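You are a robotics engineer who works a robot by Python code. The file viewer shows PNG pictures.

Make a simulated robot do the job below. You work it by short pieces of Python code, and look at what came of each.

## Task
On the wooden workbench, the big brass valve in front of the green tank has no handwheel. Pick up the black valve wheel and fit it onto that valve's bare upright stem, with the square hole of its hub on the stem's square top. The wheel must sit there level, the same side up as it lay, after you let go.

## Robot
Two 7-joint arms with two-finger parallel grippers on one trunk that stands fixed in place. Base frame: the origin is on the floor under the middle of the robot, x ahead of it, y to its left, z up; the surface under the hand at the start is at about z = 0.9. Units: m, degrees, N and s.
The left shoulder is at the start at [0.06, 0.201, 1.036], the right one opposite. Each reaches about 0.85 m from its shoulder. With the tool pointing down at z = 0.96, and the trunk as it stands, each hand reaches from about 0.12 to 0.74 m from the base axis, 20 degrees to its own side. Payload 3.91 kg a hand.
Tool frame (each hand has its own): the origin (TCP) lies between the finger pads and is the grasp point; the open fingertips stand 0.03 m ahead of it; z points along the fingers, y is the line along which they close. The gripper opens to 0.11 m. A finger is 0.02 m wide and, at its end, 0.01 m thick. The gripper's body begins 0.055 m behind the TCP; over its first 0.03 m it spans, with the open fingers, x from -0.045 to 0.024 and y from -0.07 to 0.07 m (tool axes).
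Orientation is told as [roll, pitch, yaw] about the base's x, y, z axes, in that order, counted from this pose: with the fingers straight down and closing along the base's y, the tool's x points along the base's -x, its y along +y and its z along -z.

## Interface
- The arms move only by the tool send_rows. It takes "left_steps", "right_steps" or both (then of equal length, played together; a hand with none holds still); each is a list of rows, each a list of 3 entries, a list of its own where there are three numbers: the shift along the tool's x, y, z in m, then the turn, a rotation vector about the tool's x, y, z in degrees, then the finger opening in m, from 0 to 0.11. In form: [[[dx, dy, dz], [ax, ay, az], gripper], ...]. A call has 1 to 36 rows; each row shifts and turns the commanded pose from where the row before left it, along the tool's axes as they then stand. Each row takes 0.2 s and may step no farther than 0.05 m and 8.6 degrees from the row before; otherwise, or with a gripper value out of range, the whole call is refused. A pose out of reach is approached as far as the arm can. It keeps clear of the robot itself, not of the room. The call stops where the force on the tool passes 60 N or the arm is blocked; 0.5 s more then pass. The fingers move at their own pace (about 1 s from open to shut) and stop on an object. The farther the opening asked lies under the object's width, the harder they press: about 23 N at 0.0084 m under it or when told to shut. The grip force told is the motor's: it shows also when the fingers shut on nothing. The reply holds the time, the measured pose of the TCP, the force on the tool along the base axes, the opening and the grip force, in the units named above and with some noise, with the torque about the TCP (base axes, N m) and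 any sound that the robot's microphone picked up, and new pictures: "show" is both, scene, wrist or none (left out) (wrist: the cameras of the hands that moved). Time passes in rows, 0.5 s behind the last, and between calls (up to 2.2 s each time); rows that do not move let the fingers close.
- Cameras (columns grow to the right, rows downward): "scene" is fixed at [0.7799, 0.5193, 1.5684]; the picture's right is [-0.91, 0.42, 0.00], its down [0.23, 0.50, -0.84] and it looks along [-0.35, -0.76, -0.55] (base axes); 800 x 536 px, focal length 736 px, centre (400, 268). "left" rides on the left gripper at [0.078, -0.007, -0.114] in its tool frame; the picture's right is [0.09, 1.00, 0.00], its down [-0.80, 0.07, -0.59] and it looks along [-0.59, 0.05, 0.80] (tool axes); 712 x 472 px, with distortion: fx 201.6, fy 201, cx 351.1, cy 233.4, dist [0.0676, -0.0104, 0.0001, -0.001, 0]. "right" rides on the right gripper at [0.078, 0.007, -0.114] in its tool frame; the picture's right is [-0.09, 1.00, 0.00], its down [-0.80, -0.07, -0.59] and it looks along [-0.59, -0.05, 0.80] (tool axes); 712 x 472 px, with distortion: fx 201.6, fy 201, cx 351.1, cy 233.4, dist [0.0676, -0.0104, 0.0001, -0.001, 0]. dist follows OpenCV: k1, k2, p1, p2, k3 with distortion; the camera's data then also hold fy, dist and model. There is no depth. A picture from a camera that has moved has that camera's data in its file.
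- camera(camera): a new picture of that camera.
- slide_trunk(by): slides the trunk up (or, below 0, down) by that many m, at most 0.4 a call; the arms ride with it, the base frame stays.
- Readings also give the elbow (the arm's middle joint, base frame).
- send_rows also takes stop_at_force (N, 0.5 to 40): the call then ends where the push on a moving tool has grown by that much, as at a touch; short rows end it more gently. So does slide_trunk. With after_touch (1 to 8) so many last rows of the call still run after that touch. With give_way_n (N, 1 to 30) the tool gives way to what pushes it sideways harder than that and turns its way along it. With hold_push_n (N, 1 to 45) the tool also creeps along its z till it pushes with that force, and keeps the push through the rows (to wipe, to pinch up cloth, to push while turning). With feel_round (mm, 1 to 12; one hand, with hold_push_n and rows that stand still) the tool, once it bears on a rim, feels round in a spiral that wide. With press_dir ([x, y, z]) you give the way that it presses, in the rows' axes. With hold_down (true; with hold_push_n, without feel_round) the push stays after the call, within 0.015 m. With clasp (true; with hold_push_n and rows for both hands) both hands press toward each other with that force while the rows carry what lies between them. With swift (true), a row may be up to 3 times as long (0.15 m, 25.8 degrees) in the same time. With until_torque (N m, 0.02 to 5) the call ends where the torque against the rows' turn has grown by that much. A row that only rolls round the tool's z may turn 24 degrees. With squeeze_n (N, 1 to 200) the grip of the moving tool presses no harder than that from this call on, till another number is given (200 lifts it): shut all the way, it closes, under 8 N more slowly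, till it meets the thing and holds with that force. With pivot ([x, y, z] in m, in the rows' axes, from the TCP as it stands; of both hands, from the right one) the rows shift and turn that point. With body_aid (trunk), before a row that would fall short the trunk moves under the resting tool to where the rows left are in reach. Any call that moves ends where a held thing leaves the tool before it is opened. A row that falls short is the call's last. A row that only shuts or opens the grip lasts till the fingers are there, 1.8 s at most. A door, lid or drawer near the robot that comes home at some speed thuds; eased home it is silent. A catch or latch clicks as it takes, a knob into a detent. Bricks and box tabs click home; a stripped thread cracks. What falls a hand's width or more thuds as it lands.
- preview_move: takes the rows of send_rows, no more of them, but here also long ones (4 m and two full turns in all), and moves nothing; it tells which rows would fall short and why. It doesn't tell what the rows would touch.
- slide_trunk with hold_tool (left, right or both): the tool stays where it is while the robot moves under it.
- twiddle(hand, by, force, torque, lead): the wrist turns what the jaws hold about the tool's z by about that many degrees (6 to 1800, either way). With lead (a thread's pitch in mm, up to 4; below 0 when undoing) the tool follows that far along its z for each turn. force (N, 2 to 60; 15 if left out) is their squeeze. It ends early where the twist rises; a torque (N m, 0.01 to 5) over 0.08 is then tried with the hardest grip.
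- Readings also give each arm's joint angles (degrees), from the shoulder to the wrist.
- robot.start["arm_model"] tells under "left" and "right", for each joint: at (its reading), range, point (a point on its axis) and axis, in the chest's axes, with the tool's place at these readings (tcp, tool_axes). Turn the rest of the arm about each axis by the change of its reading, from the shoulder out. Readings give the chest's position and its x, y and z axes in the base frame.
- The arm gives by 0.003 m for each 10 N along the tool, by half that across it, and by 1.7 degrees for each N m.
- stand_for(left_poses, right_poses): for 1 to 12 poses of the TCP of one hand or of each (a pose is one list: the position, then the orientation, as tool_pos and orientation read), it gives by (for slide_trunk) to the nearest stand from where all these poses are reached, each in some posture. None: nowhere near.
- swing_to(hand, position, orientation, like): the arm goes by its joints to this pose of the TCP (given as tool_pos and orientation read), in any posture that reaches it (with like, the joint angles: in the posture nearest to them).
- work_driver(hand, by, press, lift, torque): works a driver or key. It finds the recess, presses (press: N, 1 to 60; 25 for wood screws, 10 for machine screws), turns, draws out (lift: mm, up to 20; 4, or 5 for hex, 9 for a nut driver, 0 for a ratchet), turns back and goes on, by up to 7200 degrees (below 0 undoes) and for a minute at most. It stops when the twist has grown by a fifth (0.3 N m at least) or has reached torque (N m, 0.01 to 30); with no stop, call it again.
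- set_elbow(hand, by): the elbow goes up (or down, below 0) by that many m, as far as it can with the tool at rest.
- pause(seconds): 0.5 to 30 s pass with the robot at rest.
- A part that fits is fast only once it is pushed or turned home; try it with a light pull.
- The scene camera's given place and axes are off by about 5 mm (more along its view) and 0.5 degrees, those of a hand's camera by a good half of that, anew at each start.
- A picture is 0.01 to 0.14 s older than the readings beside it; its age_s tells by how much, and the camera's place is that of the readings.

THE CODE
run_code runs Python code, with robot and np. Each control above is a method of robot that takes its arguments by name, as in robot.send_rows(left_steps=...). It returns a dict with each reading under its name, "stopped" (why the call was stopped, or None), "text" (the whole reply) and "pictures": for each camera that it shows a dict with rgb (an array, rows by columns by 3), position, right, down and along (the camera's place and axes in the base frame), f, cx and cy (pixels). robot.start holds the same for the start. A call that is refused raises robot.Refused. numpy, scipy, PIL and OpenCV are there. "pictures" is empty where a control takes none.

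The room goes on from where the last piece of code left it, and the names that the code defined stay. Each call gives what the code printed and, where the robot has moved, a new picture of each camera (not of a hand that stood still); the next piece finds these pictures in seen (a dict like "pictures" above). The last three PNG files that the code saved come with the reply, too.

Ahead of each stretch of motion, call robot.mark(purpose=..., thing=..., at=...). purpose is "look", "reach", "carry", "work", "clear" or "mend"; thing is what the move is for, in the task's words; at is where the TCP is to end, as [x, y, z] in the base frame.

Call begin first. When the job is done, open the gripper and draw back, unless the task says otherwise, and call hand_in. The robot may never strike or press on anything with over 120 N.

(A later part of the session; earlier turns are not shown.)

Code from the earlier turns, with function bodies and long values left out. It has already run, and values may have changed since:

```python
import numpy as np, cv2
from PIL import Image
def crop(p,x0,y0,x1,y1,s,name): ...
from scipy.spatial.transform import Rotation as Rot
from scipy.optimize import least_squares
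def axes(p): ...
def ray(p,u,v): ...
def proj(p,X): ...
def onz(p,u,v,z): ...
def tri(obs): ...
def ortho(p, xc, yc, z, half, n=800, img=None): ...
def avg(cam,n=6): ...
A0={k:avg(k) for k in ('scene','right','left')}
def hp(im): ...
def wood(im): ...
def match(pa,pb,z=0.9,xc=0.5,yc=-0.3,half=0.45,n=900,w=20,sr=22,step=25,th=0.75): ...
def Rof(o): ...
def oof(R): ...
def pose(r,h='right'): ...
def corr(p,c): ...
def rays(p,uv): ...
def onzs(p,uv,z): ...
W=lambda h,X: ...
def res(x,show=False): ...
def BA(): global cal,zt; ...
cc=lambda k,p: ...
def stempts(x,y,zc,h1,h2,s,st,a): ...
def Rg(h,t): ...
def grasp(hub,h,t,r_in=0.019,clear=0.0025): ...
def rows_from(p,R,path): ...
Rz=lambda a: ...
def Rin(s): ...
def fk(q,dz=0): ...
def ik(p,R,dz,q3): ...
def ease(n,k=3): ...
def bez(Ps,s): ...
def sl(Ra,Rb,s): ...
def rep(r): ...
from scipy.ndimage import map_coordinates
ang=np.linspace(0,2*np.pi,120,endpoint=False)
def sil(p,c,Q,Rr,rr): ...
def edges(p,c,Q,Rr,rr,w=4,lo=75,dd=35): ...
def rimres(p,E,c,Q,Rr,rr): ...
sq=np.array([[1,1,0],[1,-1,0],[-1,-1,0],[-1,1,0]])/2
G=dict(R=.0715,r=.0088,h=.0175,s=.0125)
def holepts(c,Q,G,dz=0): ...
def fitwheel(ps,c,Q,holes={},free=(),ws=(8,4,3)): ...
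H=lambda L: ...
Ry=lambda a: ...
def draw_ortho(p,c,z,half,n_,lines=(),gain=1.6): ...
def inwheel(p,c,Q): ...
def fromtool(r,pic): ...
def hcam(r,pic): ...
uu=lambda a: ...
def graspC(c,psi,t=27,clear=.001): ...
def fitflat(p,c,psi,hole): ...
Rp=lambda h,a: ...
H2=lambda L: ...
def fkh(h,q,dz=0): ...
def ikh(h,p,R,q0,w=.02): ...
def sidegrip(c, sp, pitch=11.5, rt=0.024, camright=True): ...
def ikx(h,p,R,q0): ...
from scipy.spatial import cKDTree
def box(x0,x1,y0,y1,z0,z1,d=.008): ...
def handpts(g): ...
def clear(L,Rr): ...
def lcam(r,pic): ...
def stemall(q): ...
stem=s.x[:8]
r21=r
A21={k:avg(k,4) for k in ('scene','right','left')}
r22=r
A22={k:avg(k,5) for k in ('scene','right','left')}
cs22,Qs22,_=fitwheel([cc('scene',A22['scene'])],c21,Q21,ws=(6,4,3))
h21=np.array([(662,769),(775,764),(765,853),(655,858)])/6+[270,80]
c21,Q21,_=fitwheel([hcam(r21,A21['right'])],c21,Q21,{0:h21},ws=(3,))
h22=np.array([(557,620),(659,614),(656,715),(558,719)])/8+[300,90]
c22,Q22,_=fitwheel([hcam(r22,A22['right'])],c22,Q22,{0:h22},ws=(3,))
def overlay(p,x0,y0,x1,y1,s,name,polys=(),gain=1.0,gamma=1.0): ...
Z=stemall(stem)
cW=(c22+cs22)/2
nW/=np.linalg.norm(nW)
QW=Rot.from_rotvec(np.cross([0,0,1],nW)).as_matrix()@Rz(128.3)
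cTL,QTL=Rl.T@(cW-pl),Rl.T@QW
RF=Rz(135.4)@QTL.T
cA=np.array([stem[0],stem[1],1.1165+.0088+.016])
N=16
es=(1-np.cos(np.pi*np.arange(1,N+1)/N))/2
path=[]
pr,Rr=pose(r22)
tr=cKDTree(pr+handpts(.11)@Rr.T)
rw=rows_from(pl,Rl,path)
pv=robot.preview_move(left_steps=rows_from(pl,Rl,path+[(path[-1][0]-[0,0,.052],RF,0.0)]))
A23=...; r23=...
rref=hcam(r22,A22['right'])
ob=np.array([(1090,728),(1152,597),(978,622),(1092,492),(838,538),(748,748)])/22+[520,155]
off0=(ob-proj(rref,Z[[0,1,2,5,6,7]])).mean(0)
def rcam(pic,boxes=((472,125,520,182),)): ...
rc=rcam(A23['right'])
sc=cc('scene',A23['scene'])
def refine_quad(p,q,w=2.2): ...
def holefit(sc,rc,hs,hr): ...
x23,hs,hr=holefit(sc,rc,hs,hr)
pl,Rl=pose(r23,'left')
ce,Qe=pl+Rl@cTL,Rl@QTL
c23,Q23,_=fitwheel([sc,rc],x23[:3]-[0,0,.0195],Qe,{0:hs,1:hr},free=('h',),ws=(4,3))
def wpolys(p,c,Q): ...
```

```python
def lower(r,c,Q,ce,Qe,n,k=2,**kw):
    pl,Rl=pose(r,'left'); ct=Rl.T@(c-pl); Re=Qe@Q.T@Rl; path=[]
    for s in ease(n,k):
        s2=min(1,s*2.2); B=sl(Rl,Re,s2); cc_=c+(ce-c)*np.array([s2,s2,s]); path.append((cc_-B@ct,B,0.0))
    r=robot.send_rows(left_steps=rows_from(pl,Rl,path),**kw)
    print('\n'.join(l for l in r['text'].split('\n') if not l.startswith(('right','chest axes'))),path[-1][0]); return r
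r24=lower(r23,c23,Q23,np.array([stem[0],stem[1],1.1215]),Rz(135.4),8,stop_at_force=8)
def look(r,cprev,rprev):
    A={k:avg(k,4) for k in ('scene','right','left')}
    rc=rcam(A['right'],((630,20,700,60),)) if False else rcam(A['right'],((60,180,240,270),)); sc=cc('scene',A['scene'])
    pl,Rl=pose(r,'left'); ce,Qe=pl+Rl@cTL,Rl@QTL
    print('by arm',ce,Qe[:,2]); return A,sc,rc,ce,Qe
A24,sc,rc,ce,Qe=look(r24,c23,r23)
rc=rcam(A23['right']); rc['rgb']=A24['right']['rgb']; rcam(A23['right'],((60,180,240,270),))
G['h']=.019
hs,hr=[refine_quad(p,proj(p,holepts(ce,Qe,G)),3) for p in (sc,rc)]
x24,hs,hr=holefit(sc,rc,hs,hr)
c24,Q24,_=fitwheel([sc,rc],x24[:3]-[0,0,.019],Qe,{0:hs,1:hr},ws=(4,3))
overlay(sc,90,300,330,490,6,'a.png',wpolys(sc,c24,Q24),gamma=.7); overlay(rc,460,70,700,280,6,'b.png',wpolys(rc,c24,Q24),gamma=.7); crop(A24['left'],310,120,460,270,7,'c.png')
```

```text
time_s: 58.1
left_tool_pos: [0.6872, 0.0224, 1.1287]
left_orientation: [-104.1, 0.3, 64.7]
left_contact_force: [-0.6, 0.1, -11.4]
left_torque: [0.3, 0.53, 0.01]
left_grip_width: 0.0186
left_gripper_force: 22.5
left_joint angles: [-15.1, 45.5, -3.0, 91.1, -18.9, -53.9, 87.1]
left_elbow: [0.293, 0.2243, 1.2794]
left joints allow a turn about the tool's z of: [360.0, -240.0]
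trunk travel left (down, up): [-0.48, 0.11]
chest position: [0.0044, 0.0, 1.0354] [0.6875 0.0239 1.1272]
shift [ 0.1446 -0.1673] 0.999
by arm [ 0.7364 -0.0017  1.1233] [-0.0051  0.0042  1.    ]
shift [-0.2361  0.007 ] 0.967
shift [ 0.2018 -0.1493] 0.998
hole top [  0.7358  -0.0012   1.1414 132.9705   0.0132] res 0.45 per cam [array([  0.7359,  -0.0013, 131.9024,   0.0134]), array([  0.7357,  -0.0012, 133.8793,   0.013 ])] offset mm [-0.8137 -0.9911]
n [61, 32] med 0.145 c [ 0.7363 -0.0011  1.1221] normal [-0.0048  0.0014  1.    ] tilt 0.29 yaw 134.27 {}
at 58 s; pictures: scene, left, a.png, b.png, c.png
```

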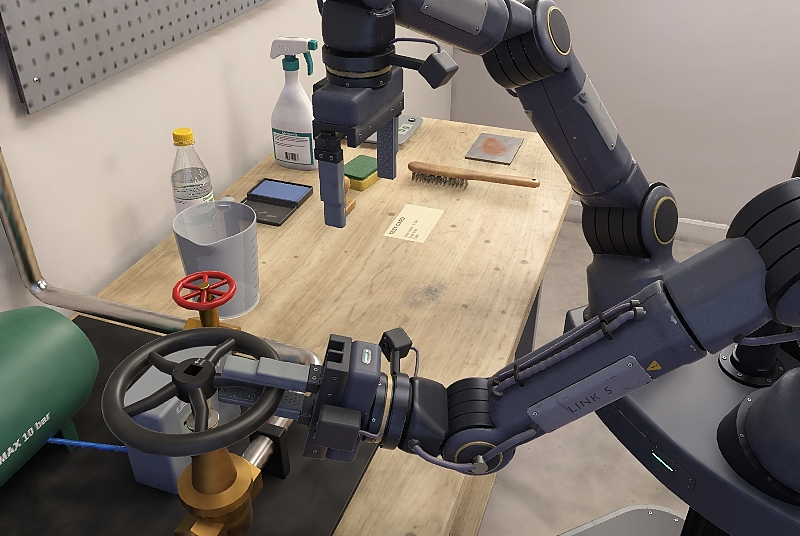

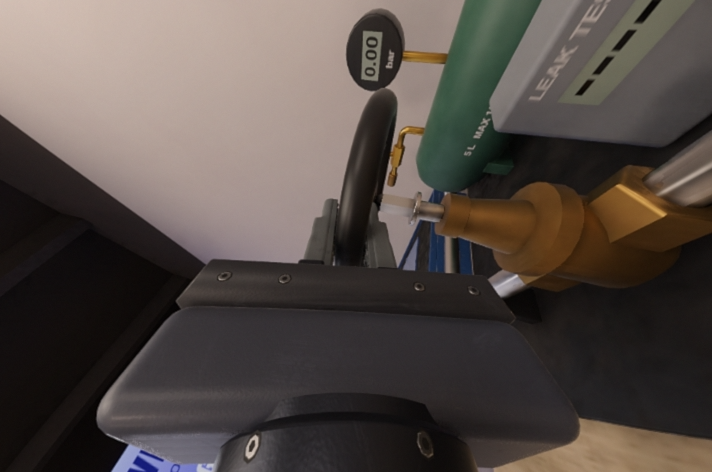

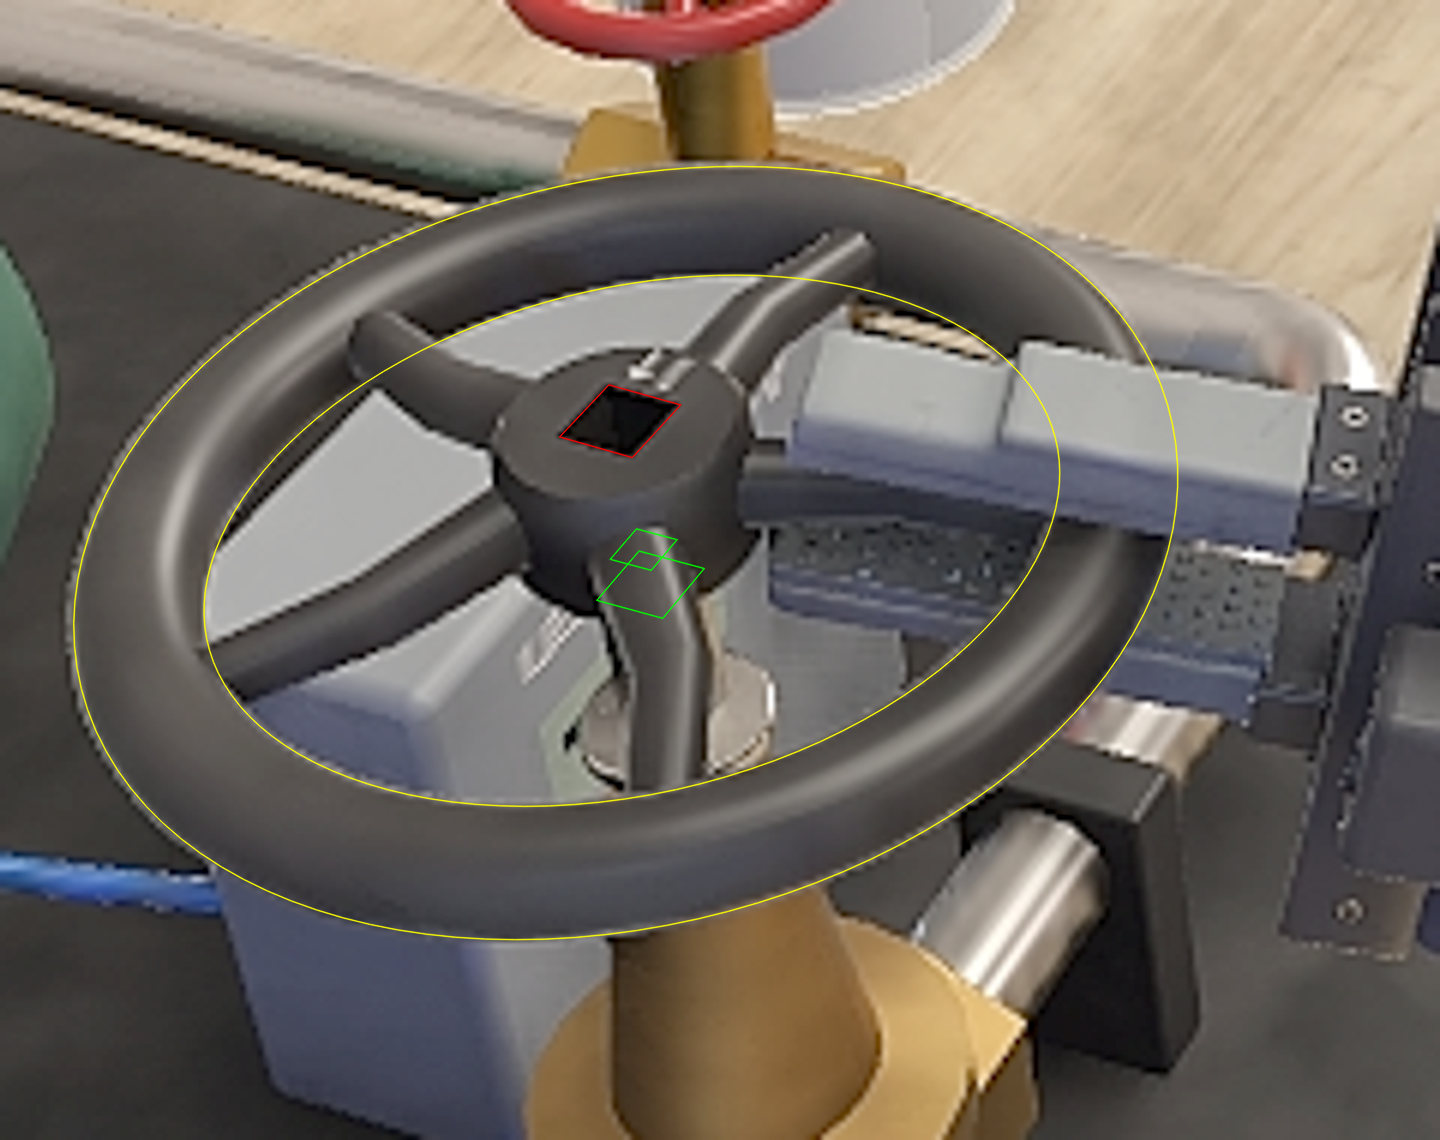

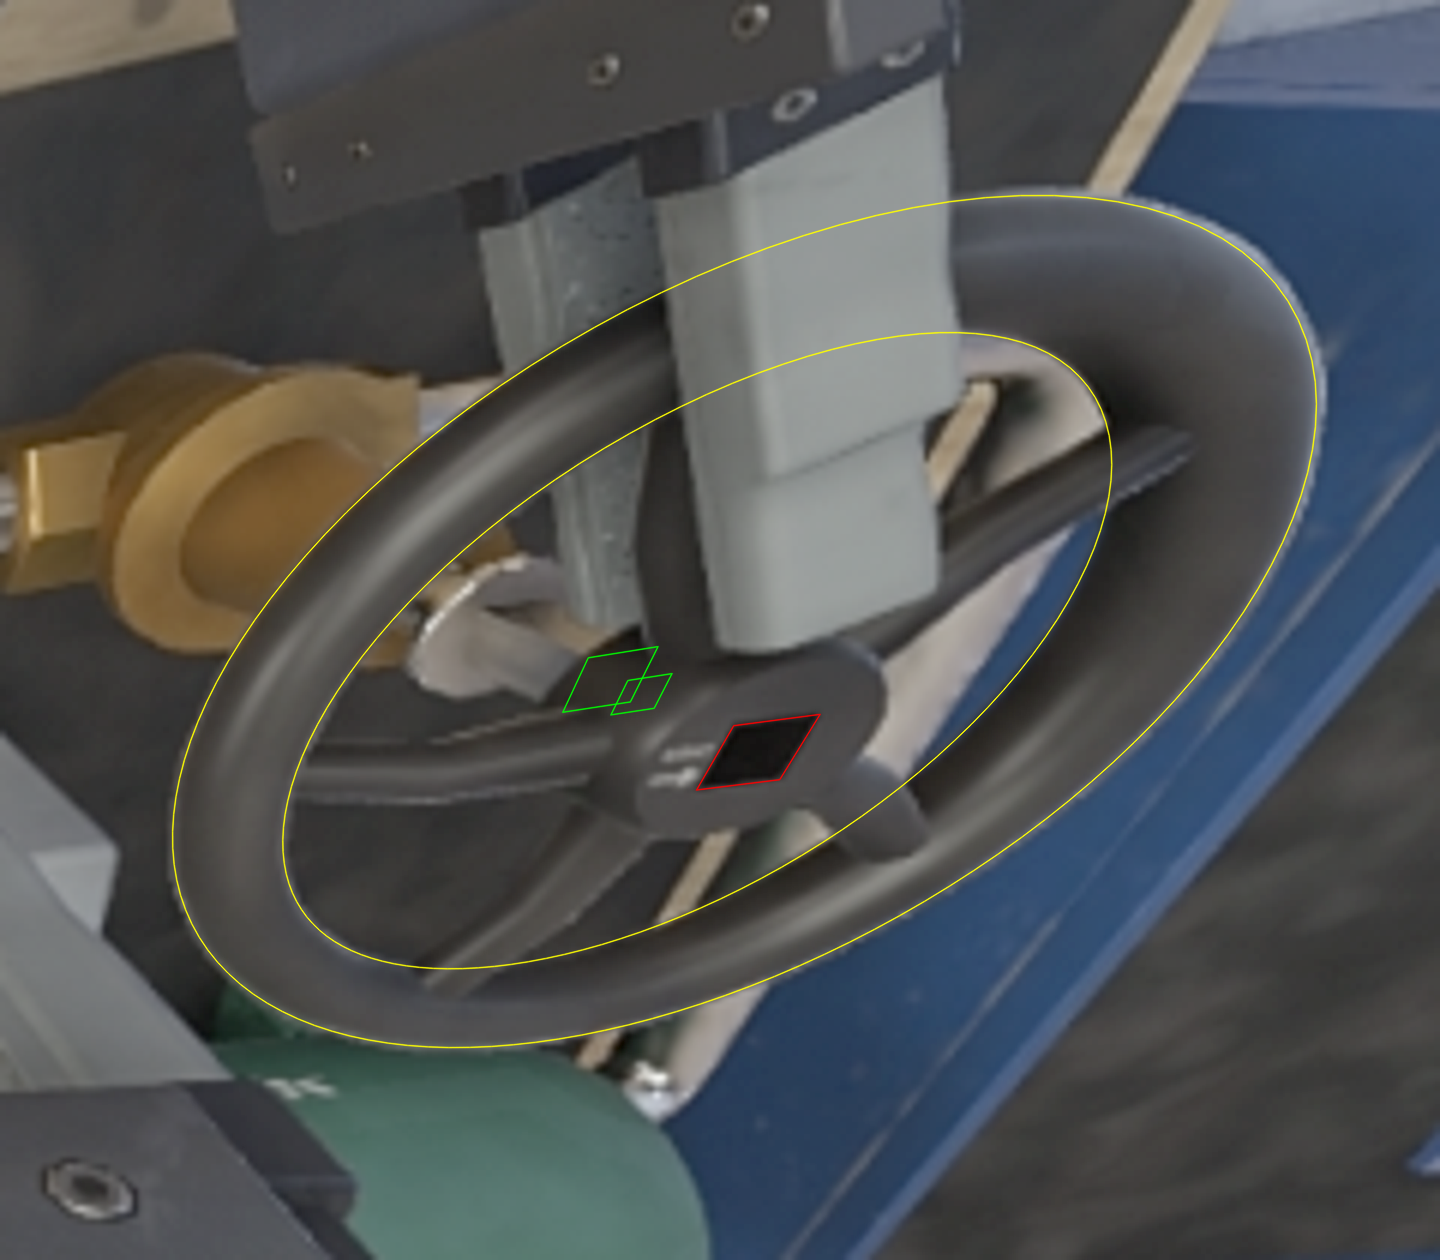

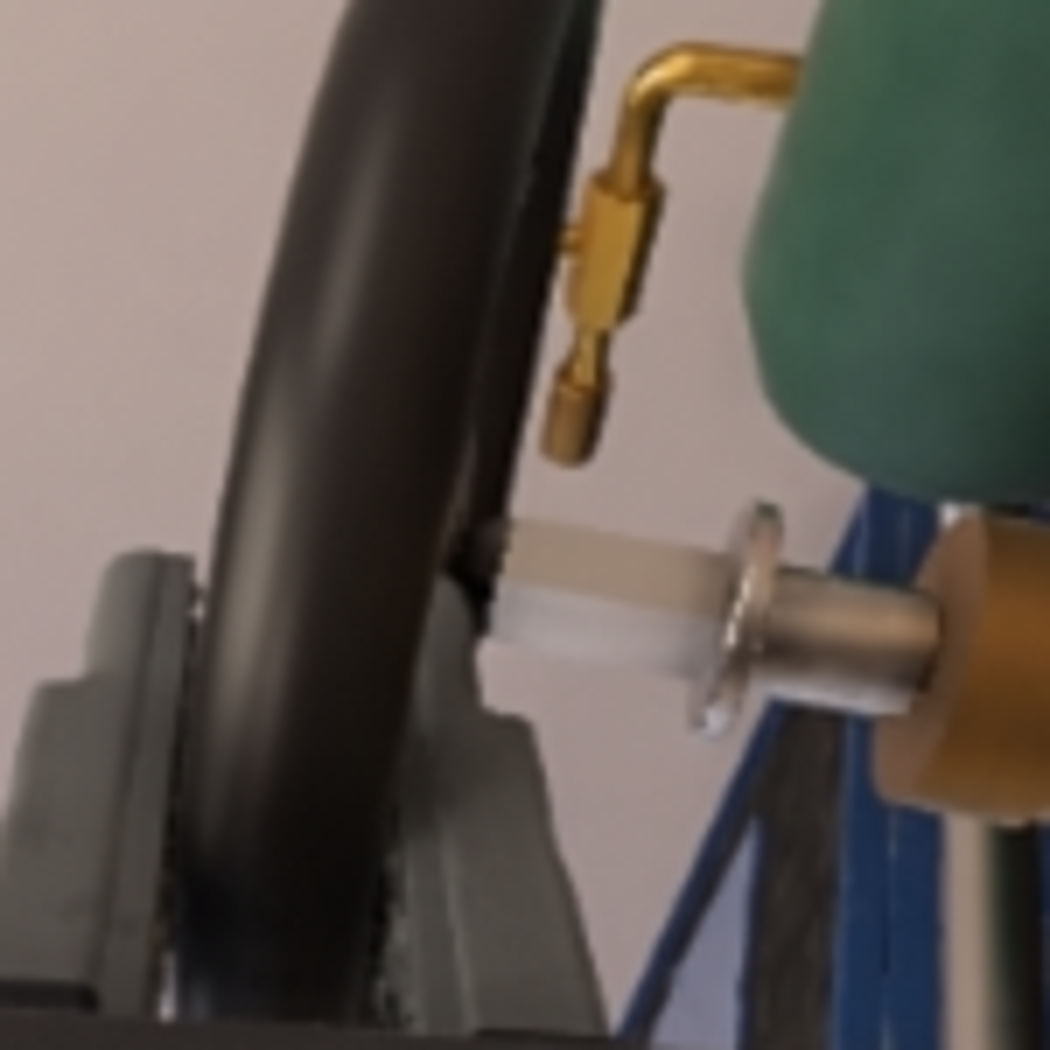

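```python
Qn=Rot.from_rotvec(np.cross([0,0,1],[-.005,.0025,1])).as_matrix()@Rz(135.3)
r25=lower(r24,c24,Qn,np.array([stem[0],stem[1],1.0885]),Rz(135.4),11,stop_at_force=10)
A25,sc,_,ce,Qe=look(r25,c24,r24); rc['rgb']=A25['right']['rgb']
c25,Q25,_=fitwheel([sc,rc],ce,Qe,ws=(6,4,3))
overlay(sc,90,320,330,510,6,'a.png',[(Z[:4],(0,255,0))],gamma=.7); overlay(rc,440,70,680,280,6,'b.png',[(Z[:4],(0,255,0))],gamma=.7); crop(A25['left'],310,120,460,270,7,'c.png')
```

```text
time_s: 60.6
left_tool_pos: [0.6878, 0.0242, 1.0949]
left_orientation: [-103.7, 0.2, 65.0]
left_contact_force: [0.2, 0.6, -10.5]
left_torque: [0.29, 0.56, -0.02]
left_grip_width: 0.0186
left_gripper_force: 23.2
left_joint angles: [-13.8, 49.0, -2.9, 91.6, -18.8, -57.7, 86.0]
left_elbow: [0.3112, 0.2204, 1.2641]
left joints allow a turn about the tool's z of: [360.0, -230.0]
trunk travel left (down, up): [-0.48, 0.11]
chest position: [0.0045, 0.0, 1.0354] [0.6875 0.0232 1.0954]
shift [ 0.146  -0.1506] 0.999
by arm [0.7371 0.0004 1.0891] [ 0.0004 -0.0004  1.    ]
n [83, 58] med 0.124 c [ 0.7371 -0.0004  1.0898] normal [-0.0012 -0.001   1.    ] tilt 0.09 yaw 136.03 {}
at 61 s; pictures: scene, left, a.png, b.png, c.png
```

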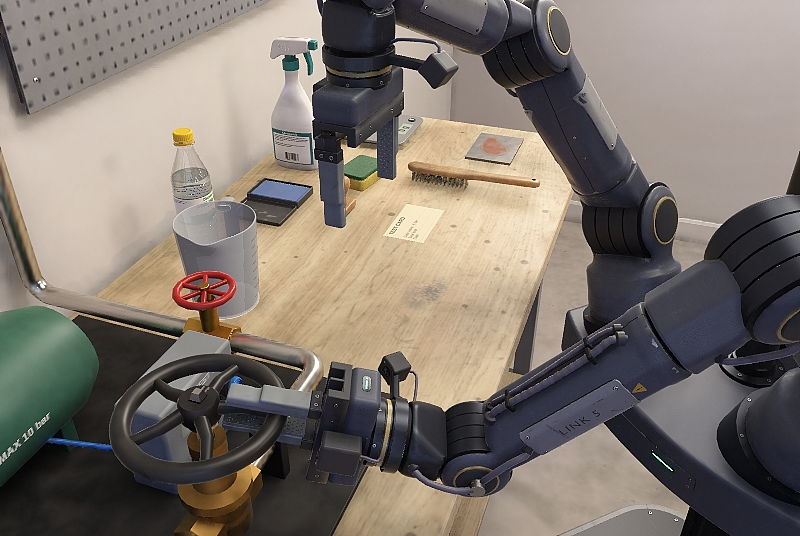

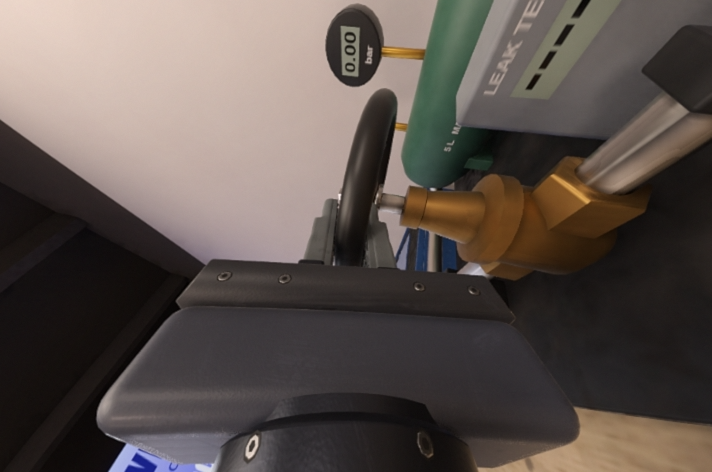

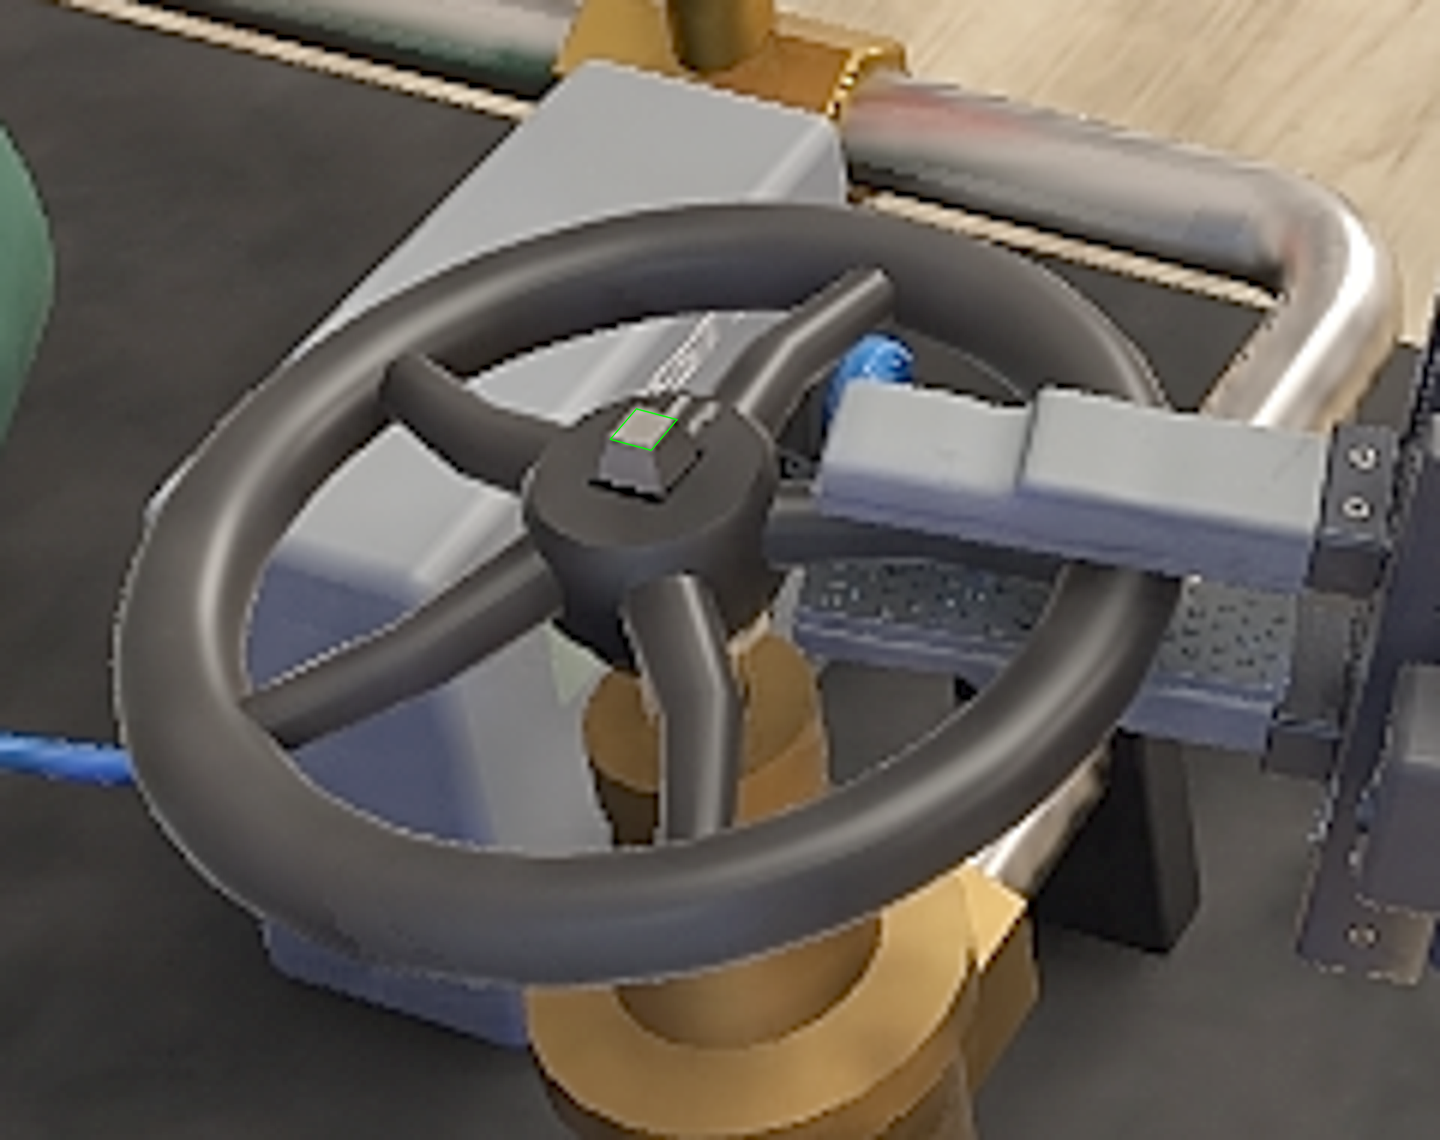

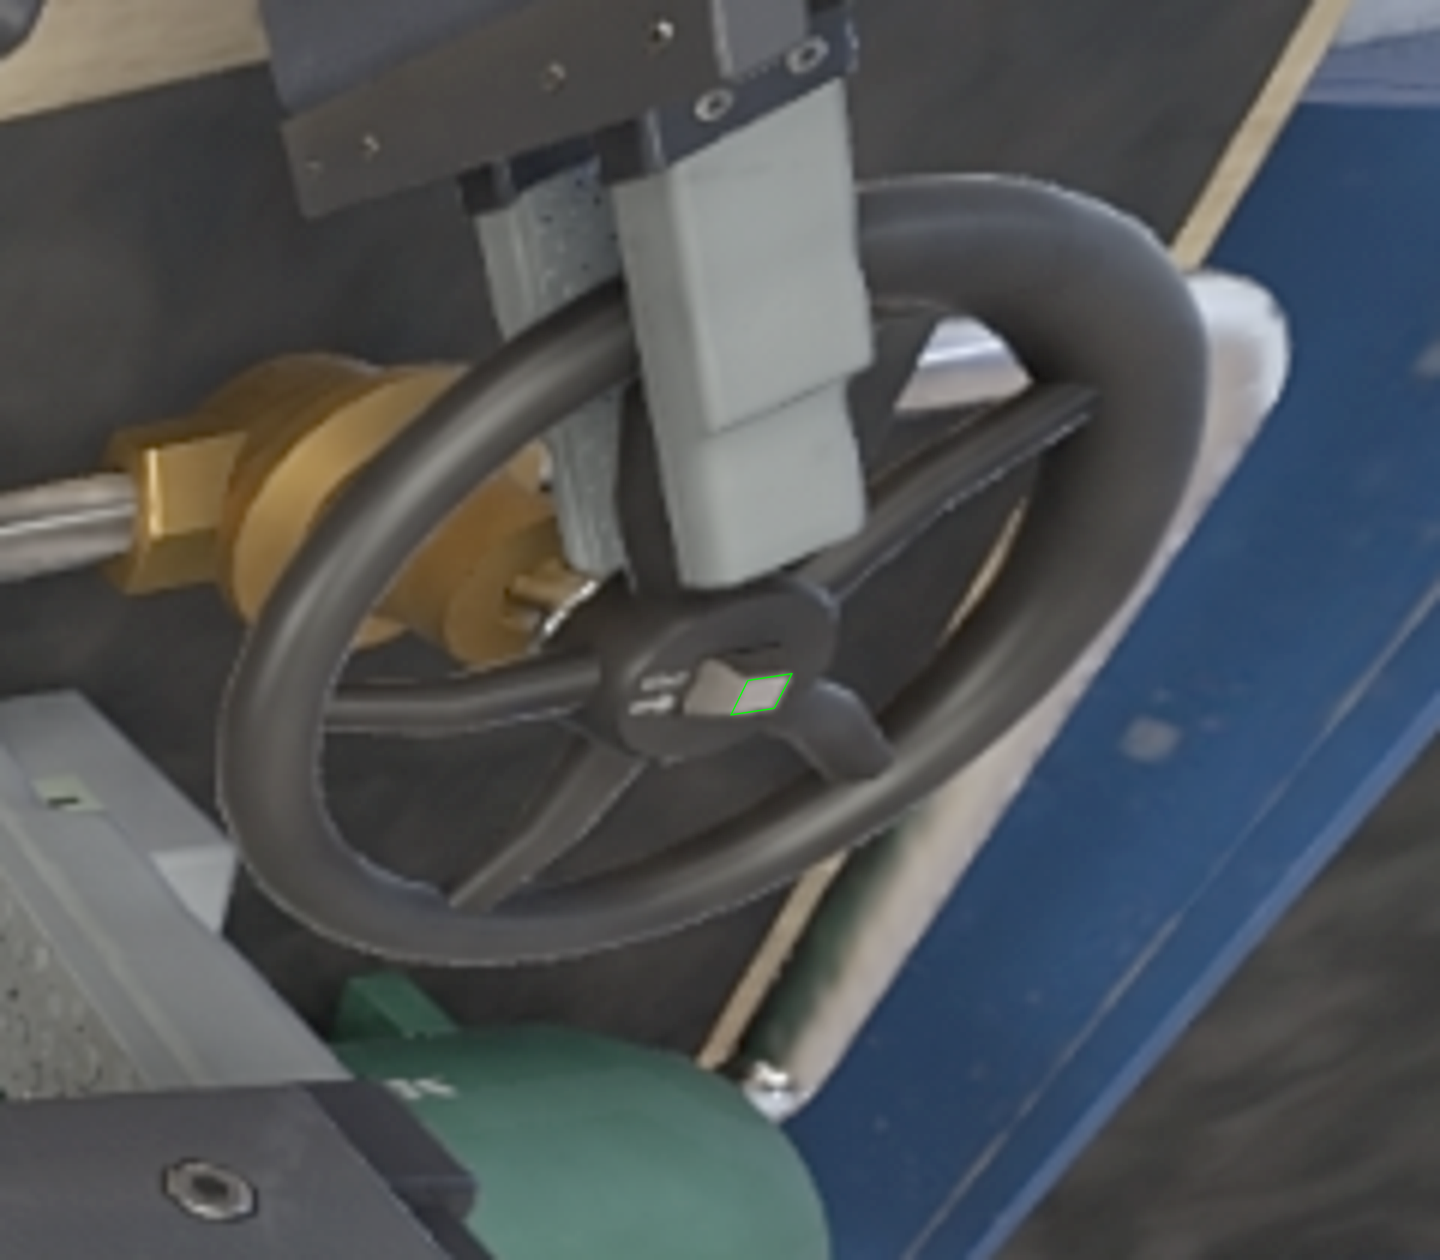

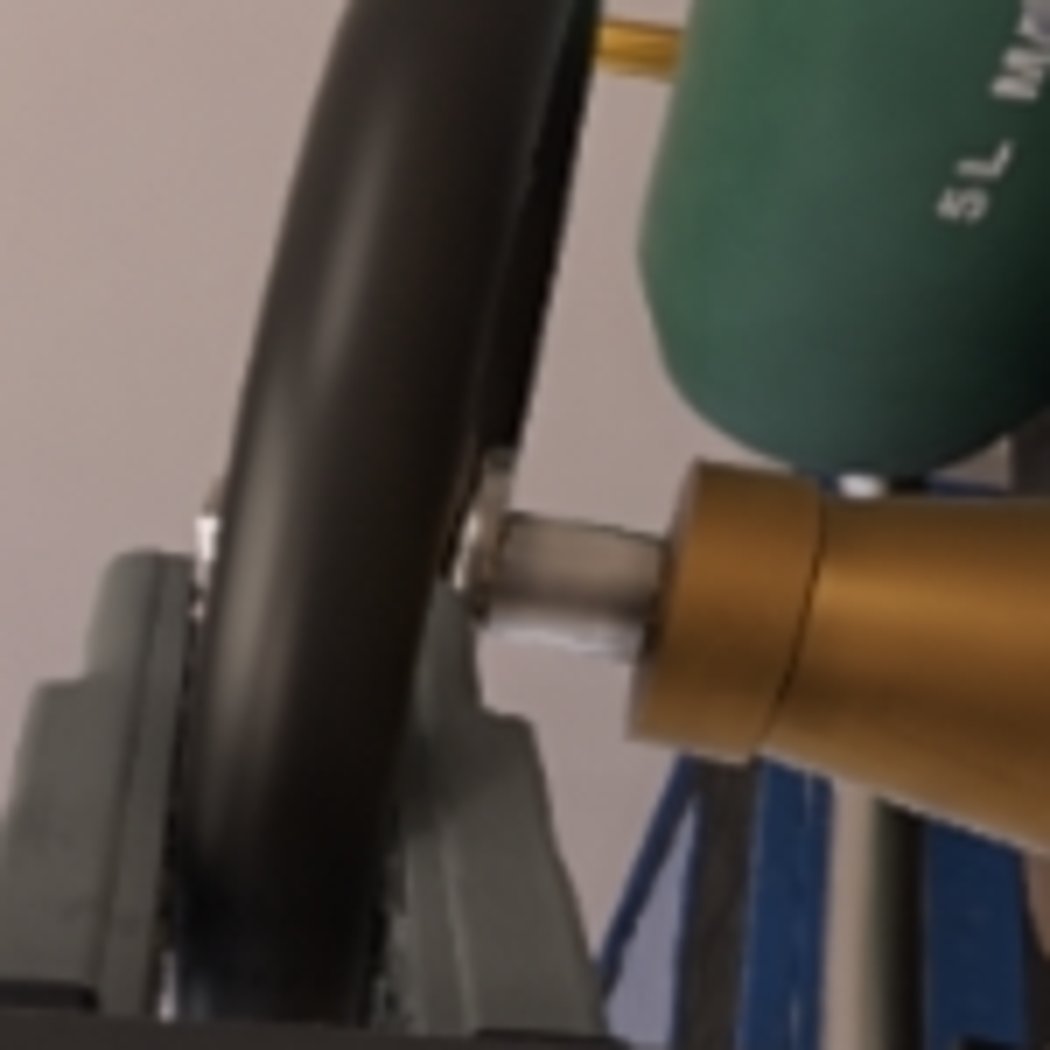

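```python
pl,Rl=pose(r25,'left'); Re=Rot.from_rotvec(uu(154.5+90)*np.radians(-1.2)).as_matrix()@Rl; print(oof(Re))
robot.mark(purpose='carry',thing='black valve wheel',at=(pl-[0,0,.001]).tolist())
r=robot.send_rows(left_steps=rows_from(pl,Rl,[(pl-np.array([0,0,.0038])*s,sl(Rl,Re,s),0.0) for s in (.25,.5,.75,1)]),stop_at_force=13); r26=r
print('\n'.join(l for l in r['text'].split('\n') if not l.startswith(('right','chest axes'))))
A26,sc,_,ce,Qe=look(r26,c24,r24); rc['rgb']=A26['right']['rgb']
c26,Q26,_=fitwheel([sc,rc],c25,Q25,ws=(6,4,3)); crop(A26['left'],310,120,460,270,7,'c.png')
```

```text
[-102.5       0.1895   65.0041]
time_s: 61.9
left_tool_pos: [0.6871, 0.0243, 1.0952]
left_orientation: [-103.4, 0.2, 64.9]
left_contact_force: [0.8, -0.7, -4.2]
left_torque: [0.04, 0.14, -0.06]
left_grip_width: 0.0186
left_gripper_force: 22.9
left_joint angles: [-13.6, 49.0, -2.9, 91.7, -19.0, -57.4, 86.1]
left_elbow: [0.3091, 0.2216, 1.2644]
left joints allow a turn about the tool's z of: [360.0, -230.0]
trunk travel left (down, up): [-0.48, 0.11]
chest position: [0.0039, -0.0001, 1.0353]
shift [ 0.2461 -0.156 ] 0.999
by arm [0.7363 0.0004 1.0891] [ 0.0052 -0.0026  1.    ]
n [82, 56] med 0.127 c [0.7367 0.     1.0882] normal [ 0.0048 -0.0038  1.    ] tilt 0.35 yaw 136.39 {}
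at 62 s; pictures: scene, c.png
```

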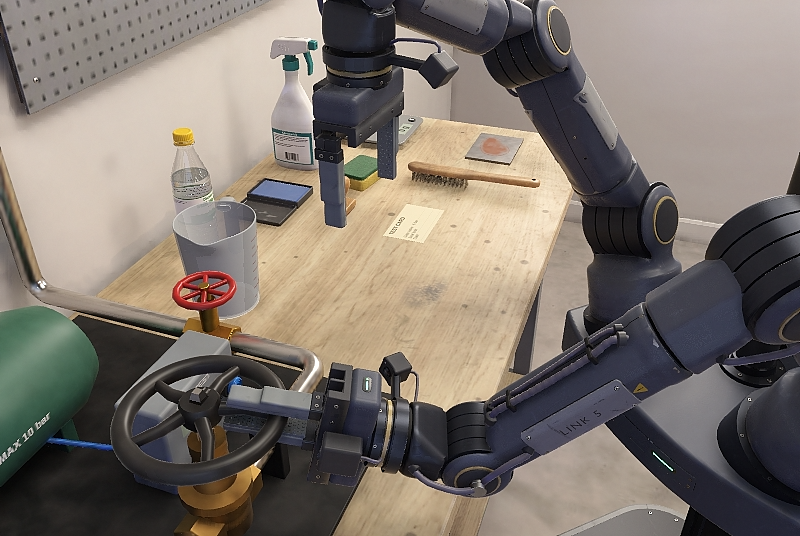

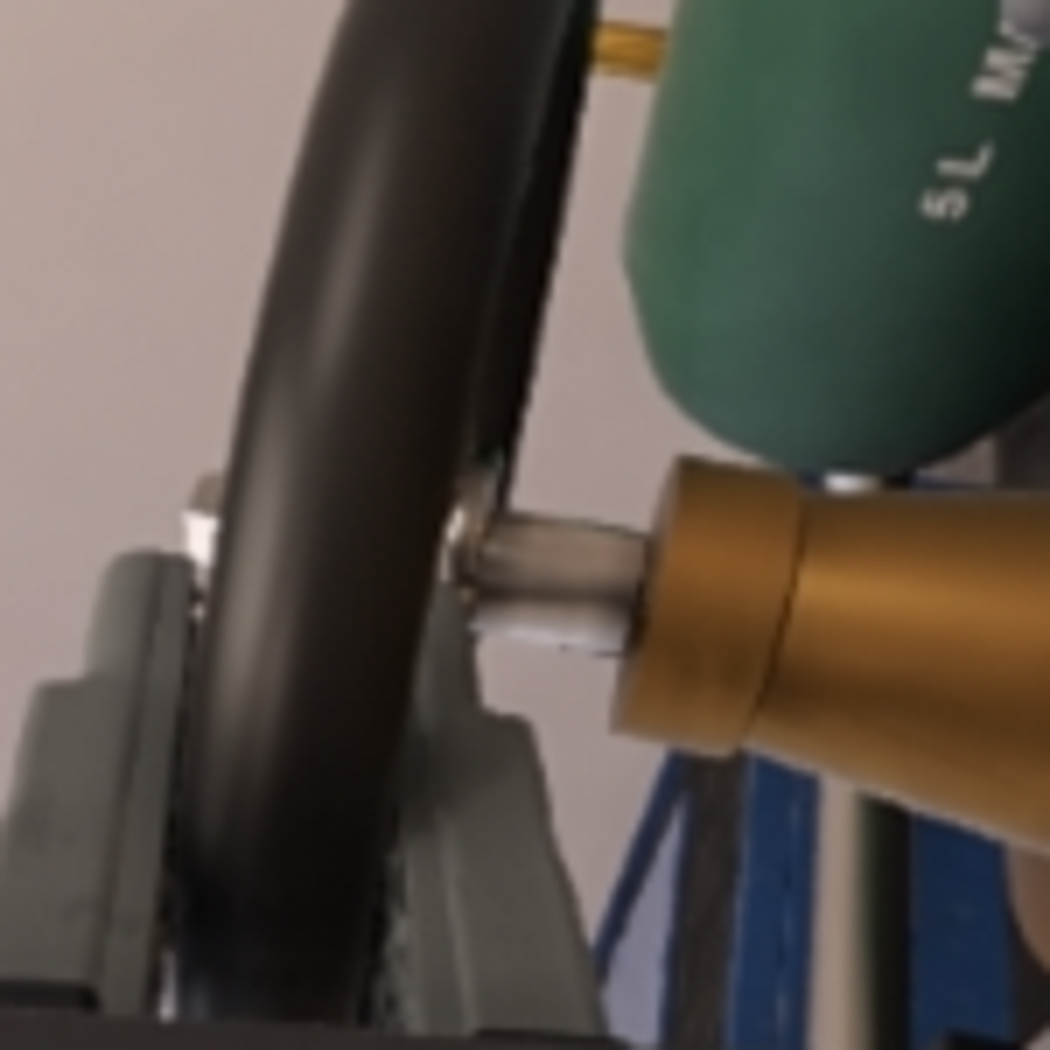

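```python
pl,Rl=pose(r26,'left'); pe=pl-0.115*Rl[:,2]
robot.mark(purpose='clear',thing='black valve wheel',at=pe.tolist())
path=[(pl,Rl,.038)]+[(pl+(pe-pl)*s,Rl,.038 if s<.1 else .06) for s in ease(9,3)]
pv=robot.preview_move(left_steps=rows_from(pl,Rl,path)); print(pv['text'])
r=robot.send_rows(left_steps=rows_from(pl,Rl,path)); print(r['text']); r27=r
A27,sc,_,ce,Qe=look(r27,c24,r24); rc['rgb']=A27['right']['rgb']
c27,Q27,_=fitwheel([sc,rc],c26,Q26,ws=(6,4,3))
crop(A27['left'],290,110,470,280,7,'c.png'); overlay(sc,90,320,330,510,6,'a.png',gamma=.8)
Image.fromarray(np.hstack([A0['scene']['rgb'],A27['scene']['rgb']])).save('b.png')
```

```text
every row is in reach
time_s: 65.7
left_tool_pos: [0.586, 0.0719, 1.0667]
left_orientation: [-102.6, 0.2, 64.8]
left_contact_force: [-0.1, -0.7, -0.3]
left_torque: [-0.01, -0.02, 0.01]
left_grip_width: 0.0597
left_gripper_force: 0.0
left_joint angles: [-10.1, 40.2, -4.7, 115.9, -22.0, -72.3, 83.7]
left_elbow: [0.2735, 0.2544, 1.2921]
right_tool_pos: [0.5204, -0.1258, 1.2337]
right_orientation: [0.2, -0.1, -49.4]
right_contact_force: [0.4, 0.3, -0.3]
right_torque: [0.03, 0.0, 0.02]
right_grip_width: 0.1099
right_gripper_force: 0.1
right_joint angles: [-18.4, 37.0, 16.6, 38.1, -29.6, 114.3, 71.5]
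right_elbow: [0.2543, -0.2359, 1.3118]
left joints allow a turn about the tool's z of: [360.0, -220.0]
trunk travel left (down, up): [-0.479, 0.111]
chest position: [0.0034, 0.0, 1.0349]
chest axes: [[1.0, 0.0, -0.0023], [0.0, 1.0, 0.0], [0.0023, 0.0, 1.0]]
shift [ 0.1358 -0.0826] 0.999
by arm [0.6351 0.048  1.0599] [ 0.0178 -0.0086  0.9998]
n [96, 62] med 0.13 c [0.7366 0.0002 1.0883] normal [-0.0003 -0.0022  1.    ] tilt 0.13 yaw 136.69 {}
at 66 s; pictures: scene, left, c.png, a.png, b.png
```

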